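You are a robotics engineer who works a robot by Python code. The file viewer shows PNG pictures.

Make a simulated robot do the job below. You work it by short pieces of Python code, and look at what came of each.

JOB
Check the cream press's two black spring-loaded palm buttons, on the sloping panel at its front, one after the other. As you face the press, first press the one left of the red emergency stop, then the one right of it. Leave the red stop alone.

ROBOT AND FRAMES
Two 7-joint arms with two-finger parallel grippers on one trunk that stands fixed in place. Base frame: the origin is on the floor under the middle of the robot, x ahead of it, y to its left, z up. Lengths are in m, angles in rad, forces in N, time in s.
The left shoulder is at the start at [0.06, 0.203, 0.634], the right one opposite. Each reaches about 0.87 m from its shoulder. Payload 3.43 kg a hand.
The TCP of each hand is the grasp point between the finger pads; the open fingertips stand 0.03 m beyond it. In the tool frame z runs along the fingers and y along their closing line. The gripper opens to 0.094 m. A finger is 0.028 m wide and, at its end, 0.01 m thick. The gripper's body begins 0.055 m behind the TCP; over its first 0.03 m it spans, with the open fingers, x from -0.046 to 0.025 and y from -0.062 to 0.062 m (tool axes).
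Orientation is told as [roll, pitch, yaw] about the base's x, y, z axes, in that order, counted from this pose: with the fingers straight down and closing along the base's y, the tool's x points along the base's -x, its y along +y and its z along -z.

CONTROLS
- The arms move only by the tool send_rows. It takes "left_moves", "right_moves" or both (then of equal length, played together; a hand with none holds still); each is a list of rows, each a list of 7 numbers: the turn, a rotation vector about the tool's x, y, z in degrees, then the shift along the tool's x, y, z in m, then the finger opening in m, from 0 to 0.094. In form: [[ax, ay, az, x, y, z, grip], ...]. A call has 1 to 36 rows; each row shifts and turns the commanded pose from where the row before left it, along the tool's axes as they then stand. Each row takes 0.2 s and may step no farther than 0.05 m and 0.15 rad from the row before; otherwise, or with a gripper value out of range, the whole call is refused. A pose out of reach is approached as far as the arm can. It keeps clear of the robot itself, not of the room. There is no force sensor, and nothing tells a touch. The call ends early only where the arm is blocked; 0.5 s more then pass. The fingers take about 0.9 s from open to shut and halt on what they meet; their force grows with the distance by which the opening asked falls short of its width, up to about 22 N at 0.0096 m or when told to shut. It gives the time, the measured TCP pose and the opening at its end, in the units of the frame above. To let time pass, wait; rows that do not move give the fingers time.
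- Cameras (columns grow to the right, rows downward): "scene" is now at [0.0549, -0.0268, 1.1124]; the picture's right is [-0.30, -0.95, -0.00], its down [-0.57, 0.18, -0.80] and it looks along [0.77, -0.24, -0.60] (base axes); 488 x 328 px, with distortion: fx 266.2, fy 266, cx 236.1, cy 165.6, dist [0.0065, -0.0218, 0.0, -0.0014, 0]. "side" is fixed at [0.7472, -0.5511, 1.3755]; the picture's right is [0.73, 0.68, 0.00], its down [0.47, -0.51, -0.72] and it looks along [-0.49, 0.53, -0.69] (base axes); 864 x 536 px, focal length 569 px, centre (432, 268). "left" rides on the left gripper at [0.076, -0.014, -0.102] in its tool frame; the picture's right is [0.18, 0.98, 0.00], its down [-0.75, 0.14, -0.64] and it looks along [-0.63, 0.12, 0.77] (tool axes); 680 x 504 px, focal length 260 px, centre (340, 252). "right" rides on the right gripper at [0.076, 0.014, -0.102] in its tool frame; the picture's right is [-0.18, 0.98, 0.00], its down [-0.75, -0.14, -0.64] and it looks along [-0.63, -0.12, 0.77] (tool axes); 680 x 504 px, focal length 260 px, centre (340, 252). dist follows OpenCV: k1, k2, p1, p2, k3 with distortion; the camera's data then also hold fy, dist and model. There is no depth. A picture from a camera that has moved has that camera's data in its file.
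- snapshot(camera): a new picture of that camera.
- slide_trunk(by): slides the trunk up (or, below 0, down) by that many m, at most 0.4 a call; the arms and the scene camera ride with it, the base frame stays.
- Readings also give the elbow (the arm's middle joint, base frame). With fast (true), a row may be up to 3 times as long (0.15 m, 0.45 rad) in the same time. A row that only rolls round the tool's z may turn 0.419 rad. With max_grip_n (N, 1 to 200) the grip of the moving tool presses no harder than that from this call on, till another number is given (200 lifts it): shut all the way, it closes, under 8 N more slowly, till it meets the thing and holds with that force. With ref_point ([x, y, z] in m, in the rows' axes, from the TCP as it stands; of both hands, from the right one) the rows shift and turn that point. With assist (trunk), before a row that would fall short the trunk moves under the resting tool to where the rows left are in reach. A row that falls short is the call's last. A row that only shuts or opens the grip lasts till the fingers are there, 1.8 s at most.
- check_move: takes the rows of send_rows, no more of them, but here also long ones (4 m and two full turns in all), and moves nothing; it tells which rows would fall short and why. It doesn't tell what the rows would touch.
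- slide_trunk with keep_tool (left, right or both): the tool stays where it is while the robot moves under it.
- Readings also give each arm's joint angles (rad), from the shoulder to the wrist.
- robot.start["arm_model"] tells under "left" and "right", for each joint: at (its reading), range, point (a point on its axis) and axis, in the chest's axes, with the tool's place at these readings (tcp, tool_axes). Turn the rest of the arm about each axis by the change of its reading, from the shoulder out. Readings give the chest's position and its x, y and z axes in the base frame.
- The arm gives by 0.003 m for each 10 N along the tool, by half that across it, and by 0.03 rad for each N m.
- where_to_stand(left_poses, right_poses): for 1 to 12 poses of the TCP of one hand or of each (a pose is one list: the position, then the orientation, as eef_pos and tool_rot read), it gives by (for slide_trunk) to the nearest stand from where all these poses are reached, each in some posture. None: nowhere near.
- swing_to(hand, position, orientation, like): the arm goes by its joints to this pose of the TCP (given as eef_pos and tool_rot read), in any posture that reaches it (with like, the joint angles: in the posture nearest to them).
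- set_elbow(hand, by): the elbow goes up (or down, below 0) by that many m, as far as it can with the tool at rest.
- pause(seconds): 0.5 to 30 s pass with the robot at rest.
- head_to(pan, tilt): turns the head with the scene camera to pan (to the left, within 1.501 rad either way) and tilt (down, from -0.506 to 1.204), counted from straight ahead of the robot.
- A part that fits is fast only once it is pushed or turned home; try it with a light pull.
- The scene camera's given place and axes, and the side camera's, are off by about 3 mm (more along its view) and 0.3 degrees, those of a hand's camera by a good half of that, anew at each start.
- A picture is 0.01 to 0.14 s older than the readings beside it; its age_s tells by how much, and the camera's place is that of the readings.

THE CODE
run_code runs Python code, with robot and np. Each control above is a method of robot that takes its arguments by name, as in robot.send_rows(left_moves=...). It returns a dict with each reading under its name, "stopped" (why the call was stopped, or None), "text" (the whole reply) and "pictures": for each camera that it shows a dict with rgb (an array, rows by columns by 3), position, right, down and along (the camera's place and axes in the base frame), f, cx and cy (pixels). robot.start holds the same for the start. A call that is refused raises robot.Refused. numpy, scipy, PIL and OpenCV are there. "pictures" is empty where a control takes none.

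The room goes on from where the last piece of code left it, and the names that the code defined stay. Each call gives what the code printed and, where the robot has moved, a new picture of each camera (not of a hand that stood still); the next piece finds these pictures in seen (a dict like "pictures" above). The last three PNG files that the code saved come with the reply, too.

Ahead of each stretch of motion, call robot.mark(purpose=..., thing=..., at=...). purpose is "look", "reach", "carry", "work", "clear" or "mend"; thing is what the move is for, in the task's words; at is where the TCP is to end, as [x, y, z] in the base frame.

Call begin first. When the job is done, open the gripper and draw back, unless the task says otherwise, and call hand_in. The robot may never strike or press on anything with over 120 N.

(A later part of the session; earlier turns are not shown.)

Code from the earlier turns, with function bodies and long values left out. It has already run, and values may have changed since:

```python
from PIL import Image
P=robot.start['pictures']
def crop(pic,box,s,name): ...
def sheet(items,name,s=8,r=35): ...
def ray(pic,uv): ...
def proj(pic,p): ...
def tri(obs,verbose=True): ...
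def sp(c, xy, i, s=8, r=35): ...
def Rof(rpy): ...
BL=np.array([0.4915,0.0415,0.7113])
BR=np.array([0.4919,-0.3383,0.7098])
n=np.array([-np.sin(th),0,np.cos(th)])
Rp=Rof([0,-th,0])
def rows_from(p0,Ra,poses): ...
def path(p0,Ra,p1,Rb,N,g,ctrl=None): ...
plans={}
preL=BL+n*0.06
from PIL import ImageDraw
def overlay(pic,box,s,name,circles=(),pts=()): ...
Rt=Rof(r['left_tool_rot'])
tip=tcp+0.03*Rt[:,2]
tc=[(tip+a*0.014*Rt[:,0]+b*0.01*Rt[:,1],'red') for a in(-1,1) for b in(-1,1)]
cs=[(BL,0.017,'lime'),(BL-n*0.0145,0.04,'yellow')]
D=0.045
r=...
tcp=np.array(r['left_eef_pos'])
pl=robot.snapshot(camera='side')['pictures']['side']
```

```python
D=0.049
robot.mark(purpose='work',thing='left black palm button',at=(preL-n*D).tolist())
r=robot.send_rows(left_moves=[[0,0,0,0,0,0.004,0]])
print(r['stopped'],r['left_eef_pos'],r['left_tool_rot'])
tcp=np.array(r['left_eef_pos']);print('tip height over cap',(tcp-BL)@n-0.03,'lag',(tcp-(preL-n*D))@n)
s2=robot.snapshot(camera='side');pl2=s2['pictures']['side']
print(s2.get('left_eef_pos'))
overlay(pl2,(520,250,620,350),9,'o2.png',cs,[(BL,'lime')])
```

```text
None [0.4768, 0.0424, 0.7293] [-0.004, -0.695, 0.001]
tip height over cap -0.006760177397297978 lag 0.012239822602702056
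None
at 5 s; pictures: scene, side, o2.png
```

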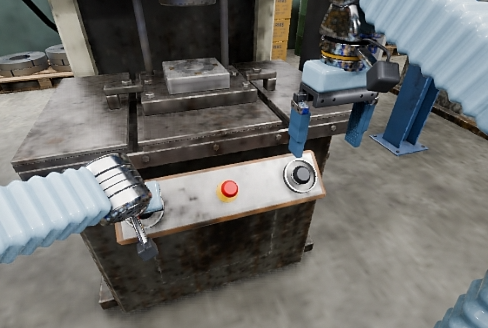

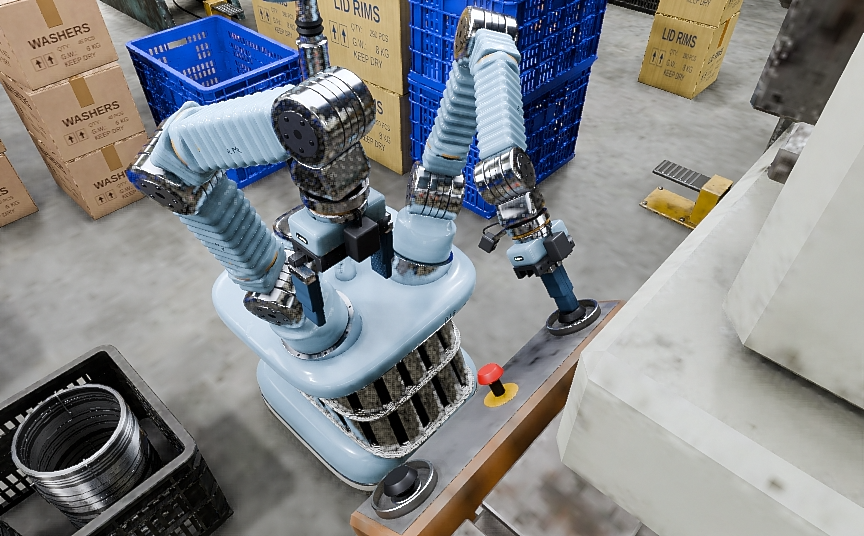

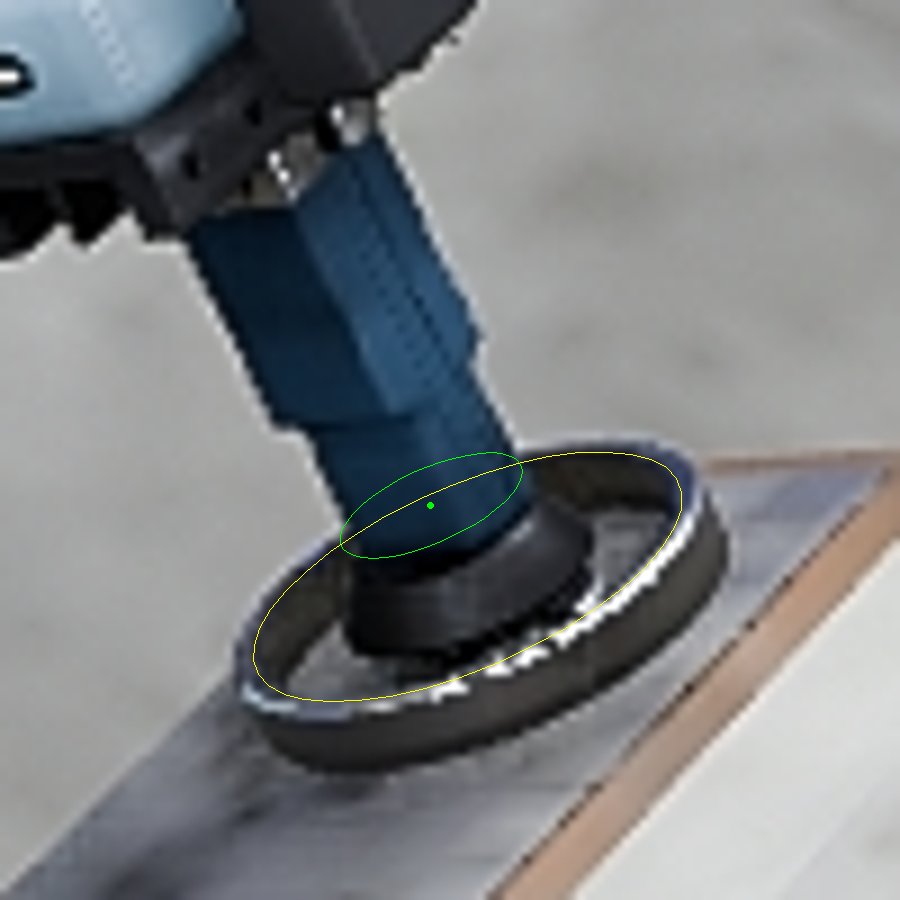

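```python
back=[[0,0,0,0,0,-z,g] for z,g in ((0.012,0),(0.025,0),(0.035,0.094),(0.032,0.094),(0.02,0.094),(0.008,0.094))]
c=robot.check_move(left_moves=back);print(c['text'])
if 'every row is in reach' in c['text']:
    robot.mark(purpose='clear',thing='left black palm button',at=(preL-n*D+n*0.132).tolist())
    r=robot.send_rows(left_moves=back);print(r['stopped'],r['left_eef_pos'],r['left_opening'])
    if r['stopped'] is None:
        preR=BR+n*0.06
        robot.mark(purpose='reach',thing='right black palm button',at=preR.tolist())
        r=robot.send_rows(right_moves=plans['right']);print(r['text'])
```

```text
every row is in reach
None [0.4018, 0.0421, 0.8224] 0.0942
clock: 9.5
left_eef_pos: [0.4019, 0.0421, 0.822]
left_tool_rot: [0.0, -0.68, -0.004]
left_opening: 0.0942
left_joint angles: [-0.862, -0.016, 0.047, 1.922, -0.808, 1.147, 1.094]
left_elbow: [0.0815, 0.2956, 0.9658]
right_eef_pos: [0.4521, -0.3356, 0.7578]
right_tool_rot: [0.007, -0.684, -0.001]
right_opening: 0.0
right_joint angles: [-0.312, -0.283, -0.326, 2.035, -0.518, 0.71, 0.117]
right_elbow: [0.002, -0.3496, 0.9408]
right joints allow a turn about the tool's z of: [4.363, -3.665]
trunk travel left (down, up): [-0.189, 0.061]
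chest position: [0.001, -0.0001, 0.6323]
chest axes: [[1.0, 0.0, -0.0012], [0.0, 1.0, 0.0007], [0.0012, -0.0007, 1.0]]
head pan, tilt: [-0.305, 0.635]
at 10 s; pictures: scene, right, left, side
```

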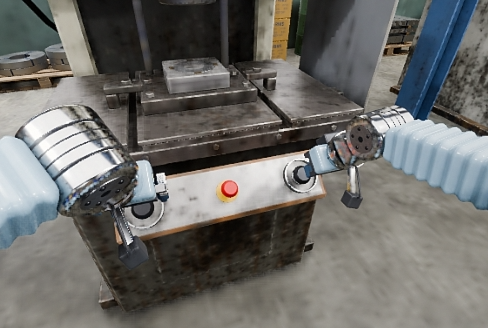

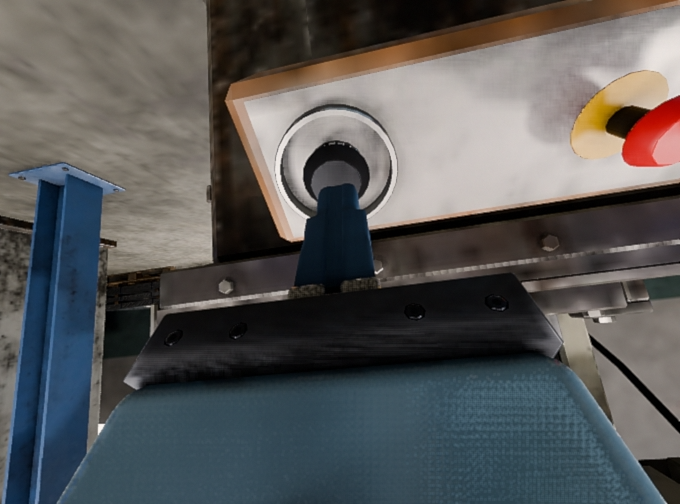

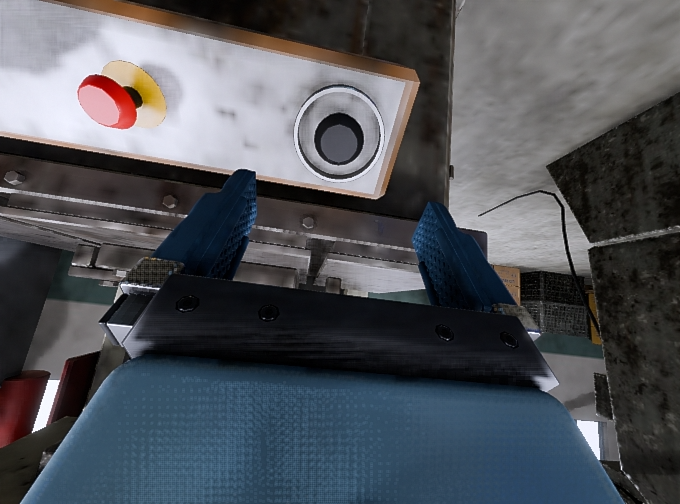

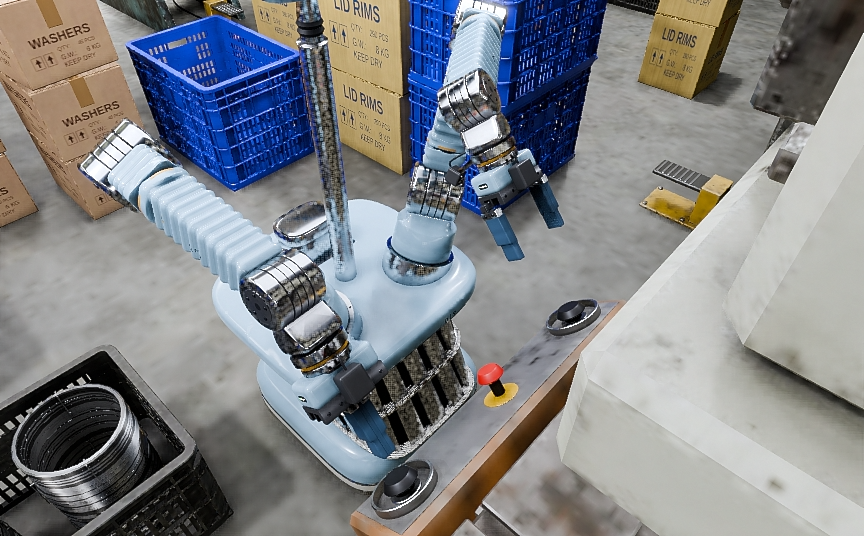

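```python
tcp=np.array(r['right_eef_pos']);Rt=Rof(r['right_tool_rot']);tip=tcp+0.03*Rt[:,2]
print('tip rel cap in tool axes',Rp.T@(tip-BR))
tc=[(tip+a*0.014*Rt[:,0]+b*0.01*Rt[:,1],'red') for a in(-1,1) for b in(-1,1)]
csR=[(BR,0.017,'lime'),(BR-n*0.0145,0.04,'yellow')]
overlay(seen['right'],(260,90,420,250),6,'o1.png',csR,tc+[(BR,'lime')])
overlay(seen['side'],(345,415,455,525),8,'o2.png',csR,tc+[(BR,'lime')])
overlay(seen['side'],(520,250,620,350),9,'o3.png',cs,[(BL,'lime')])
```

```text
tip rel cap in tool axes [ 0.00045383  0.00289104 -0.03235355]
at 10 s; pictures: o1.png, o2.png, o3.png
```

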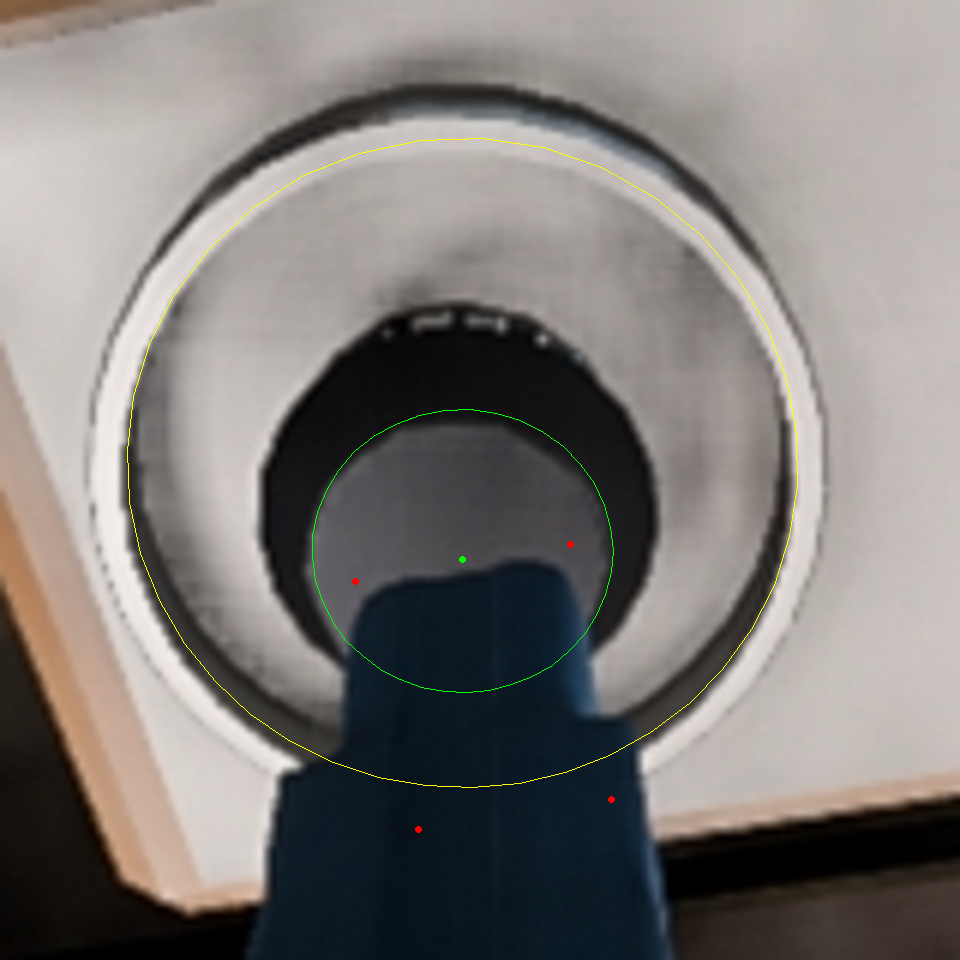

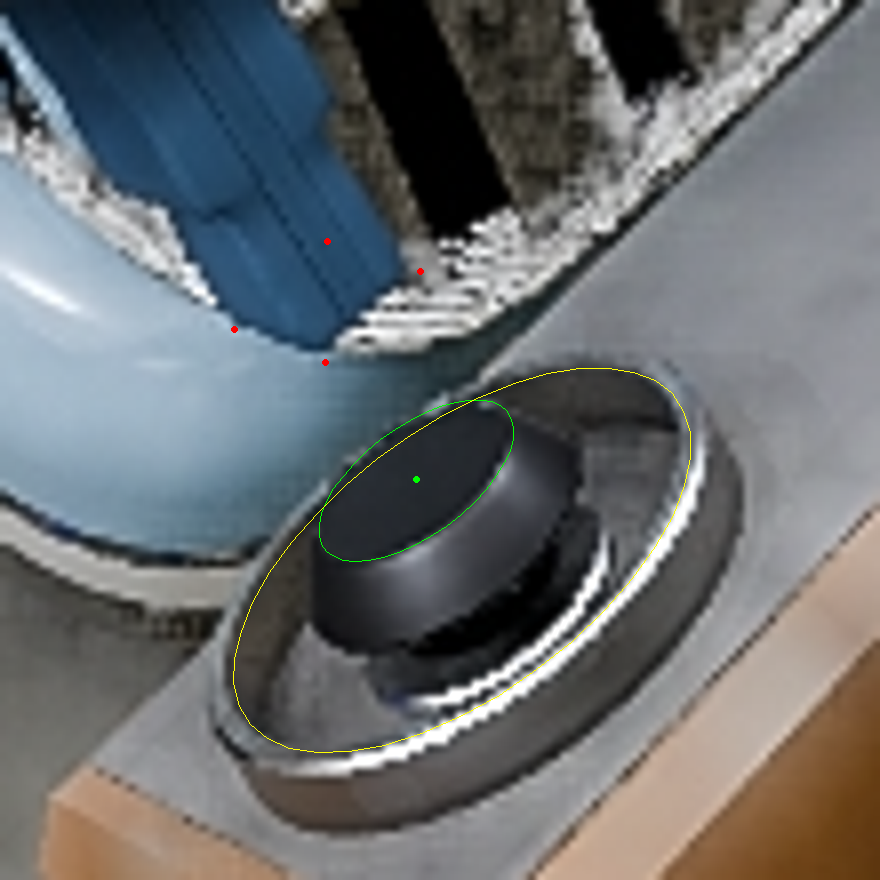

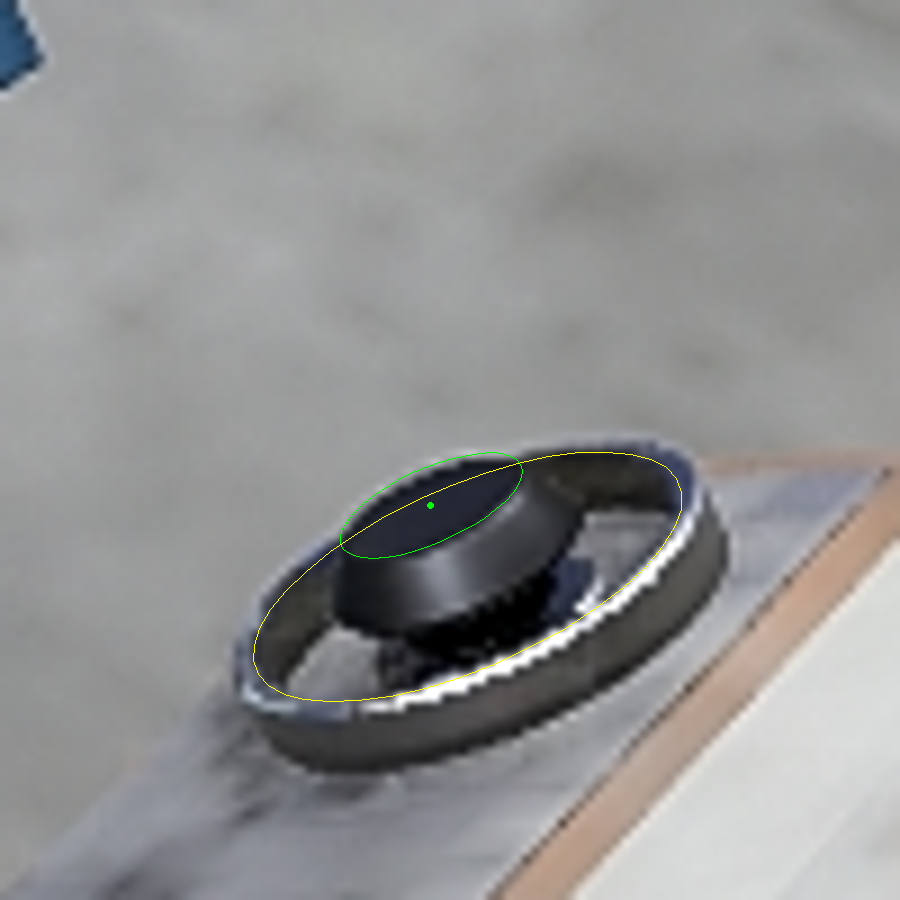

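```python
D=0.047
robot.mark(purpose='work',thing='right black palm button',at=(preR-n*D).tolist())
r=robot.send_rows(right_moves=[[0,0,0,0,y,z,0] for y,z in ((-0.001,0.012),(-0.0015,0.015),(0,0.010),(0,0.006),(0,0.004))])
print(r['stopped'],r['right_eef_pos'],r['right_tool_rot'])
tcp=np.array(r['right_eef_pos']);print('tip height over cap',(tcp-BR)@n-0.03,'lag',(tcp-(preR-n*D))@n)
pr=robot.snapshot(camera='side')['pictures']['side']
overlay(pr,(345,415,455,525),8,'o2.png',csR+[(BR-n*0.005,0.017,'cyan')],[(BR,'lime')])
```

```text
None [0.4757, -0.339, 0.7287] [0.004, -0.692, 0.0]
tip height over cap -0.005113649899602703 lag 0.011886350100397253
at 11 s; pictures: scene, right, side, o2.png
```

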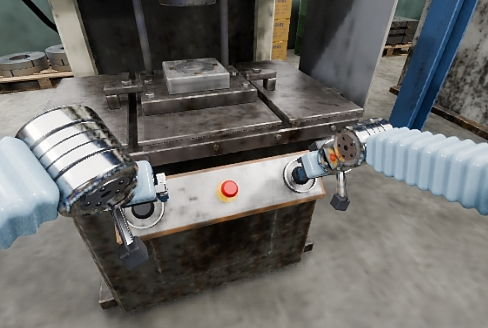

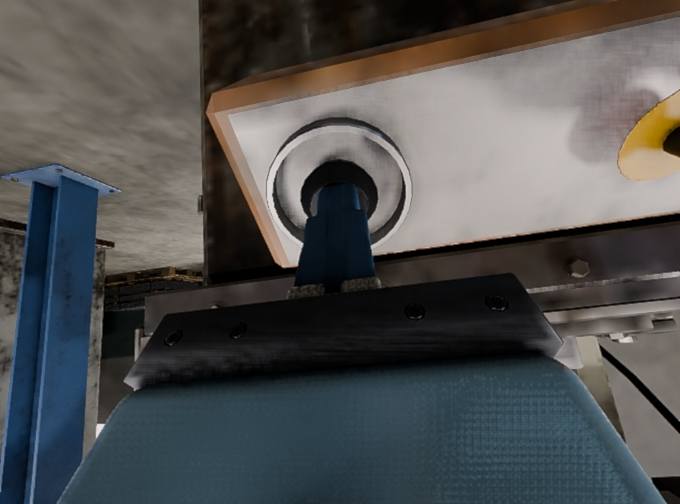

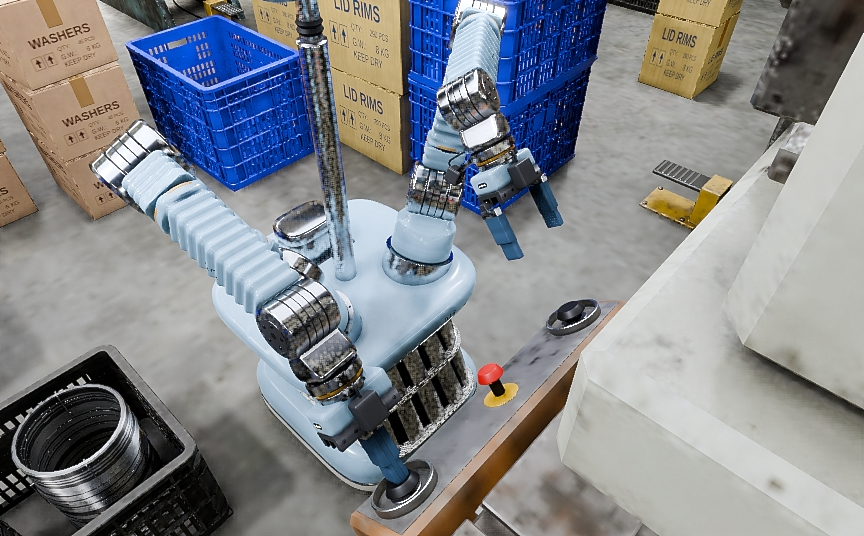

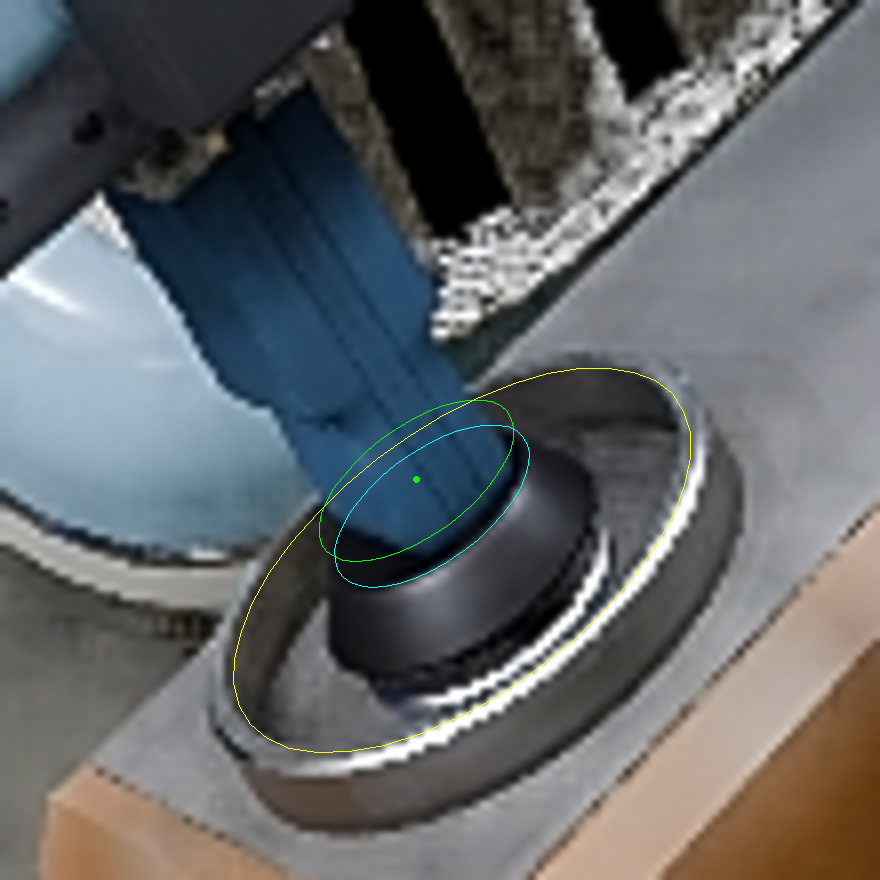

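```python
c=robot.check_move(right_moves=back);print(c['text'])
if 'every row is in reach' in c['text']:
    robot.mark(purpose='clear',thing='right black palm button',at=(preR-n*D+n*0.132).tolist())
    r=robot.send_rows(right_moves=back);print(r['text'])
    pe=robot.snapshot(camera='side')['pictures']['side']
    box=(350,280,630,536)
    W=Image.new('RGB',(280*3*2,256*3))
    for i,p in enumerate((P['side'],pe)):
        W.paste(Image.fromarray(p['rgb']).crop(box).resize((840,768),Image.BICUBIC),(i*840,0))
    W.save('cmp.png')
    overlay(pe,(345,415,455,525),8,'o2.png',csR,[(BR,'lime')])
```

```text
every row is in reach
clock: 12.4
left_eef_pos: [0.4008, 0.0423, 0.8222]
left_tool_rot: [0.001, -0.682, -0.006]
left_opening: 0.0942
left_joint angles: [-0.862, -0.016, 0.047, 1.92, -0.806, 1.148, 1.093]
left_elbow: [0.0757, 0.2971, 0.966]
right_eef_pos: [0.396, -0.3386, 0.822]
right_tool_rot: [0.008, -0.689, -0.003]
right_opening: 0.0939
right_joint angles: [-0.335, -0.447, -0.22, 1.962, -0.522, 0.974, 0.131]
right_elbow: [-0.0472, -0.3575, 0.9228]
right joints allow a turn about the tool's z of: [4.363, -3.665]
trunk travel left (down, up): [-0.189, 0.061]
chest position: [0.0007, -0.0005, 0.6316]
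chest axes: [[1.0, 0.0, -0.001], [0.0, 1.0, 0.0007], [0.001, -0.0007, 1.0]]
head pan, tilt: [-0.305, 0.635]
at 12 s; pictures: scene, right, side, cmp.png, o2.png
```

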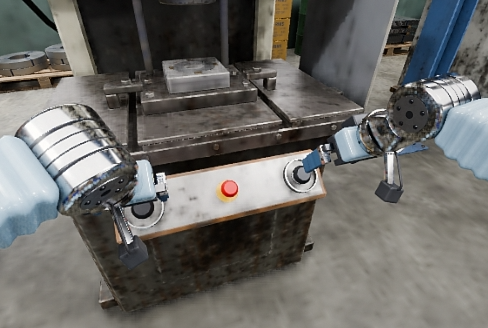

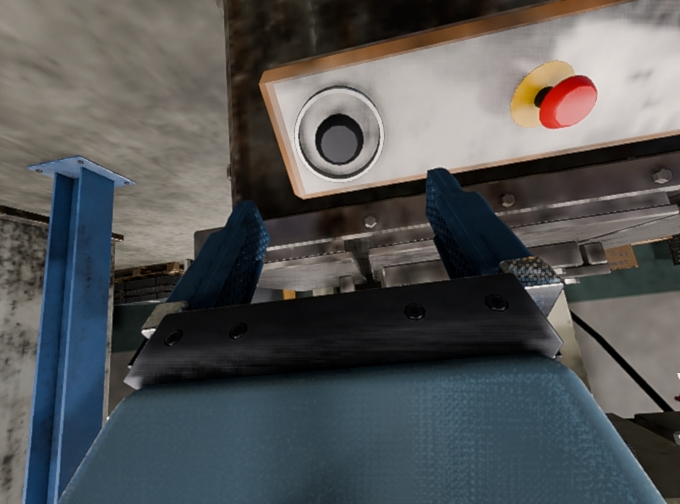

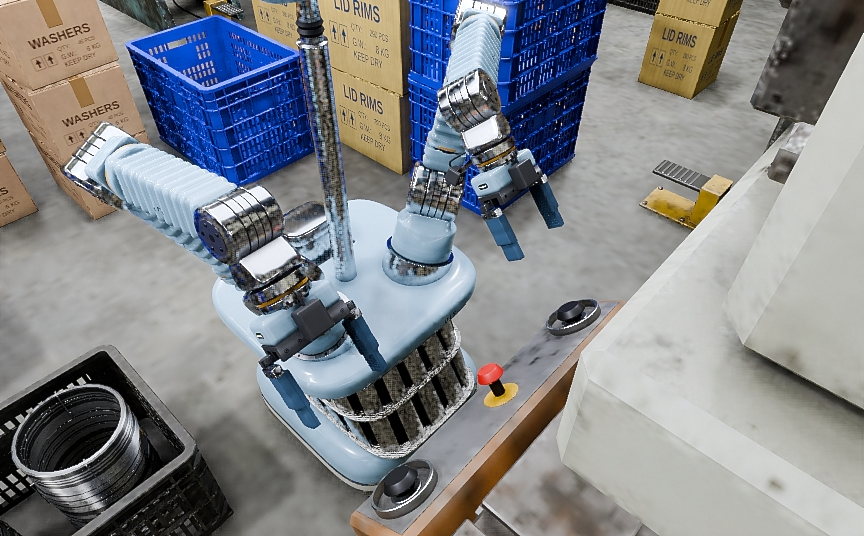

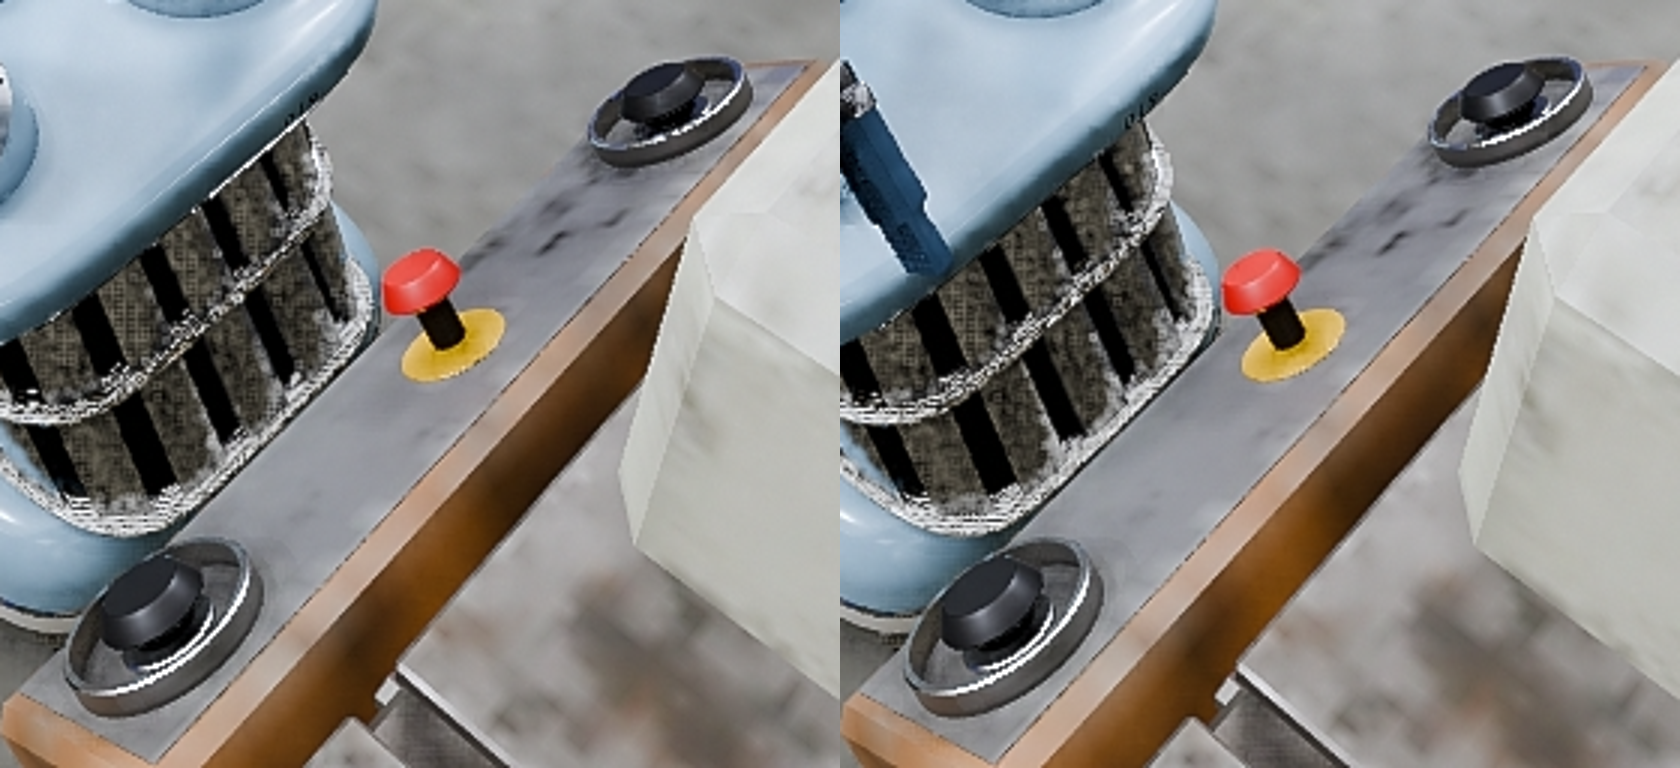

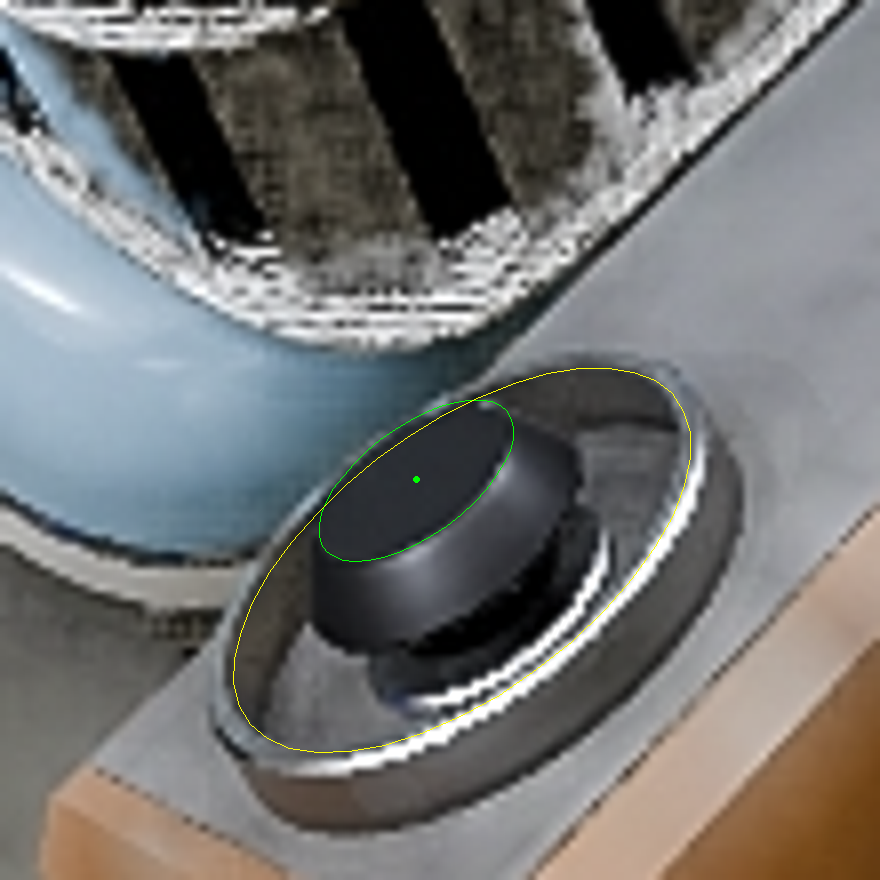

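Request:
hand_in()

```text
Handed in.
```

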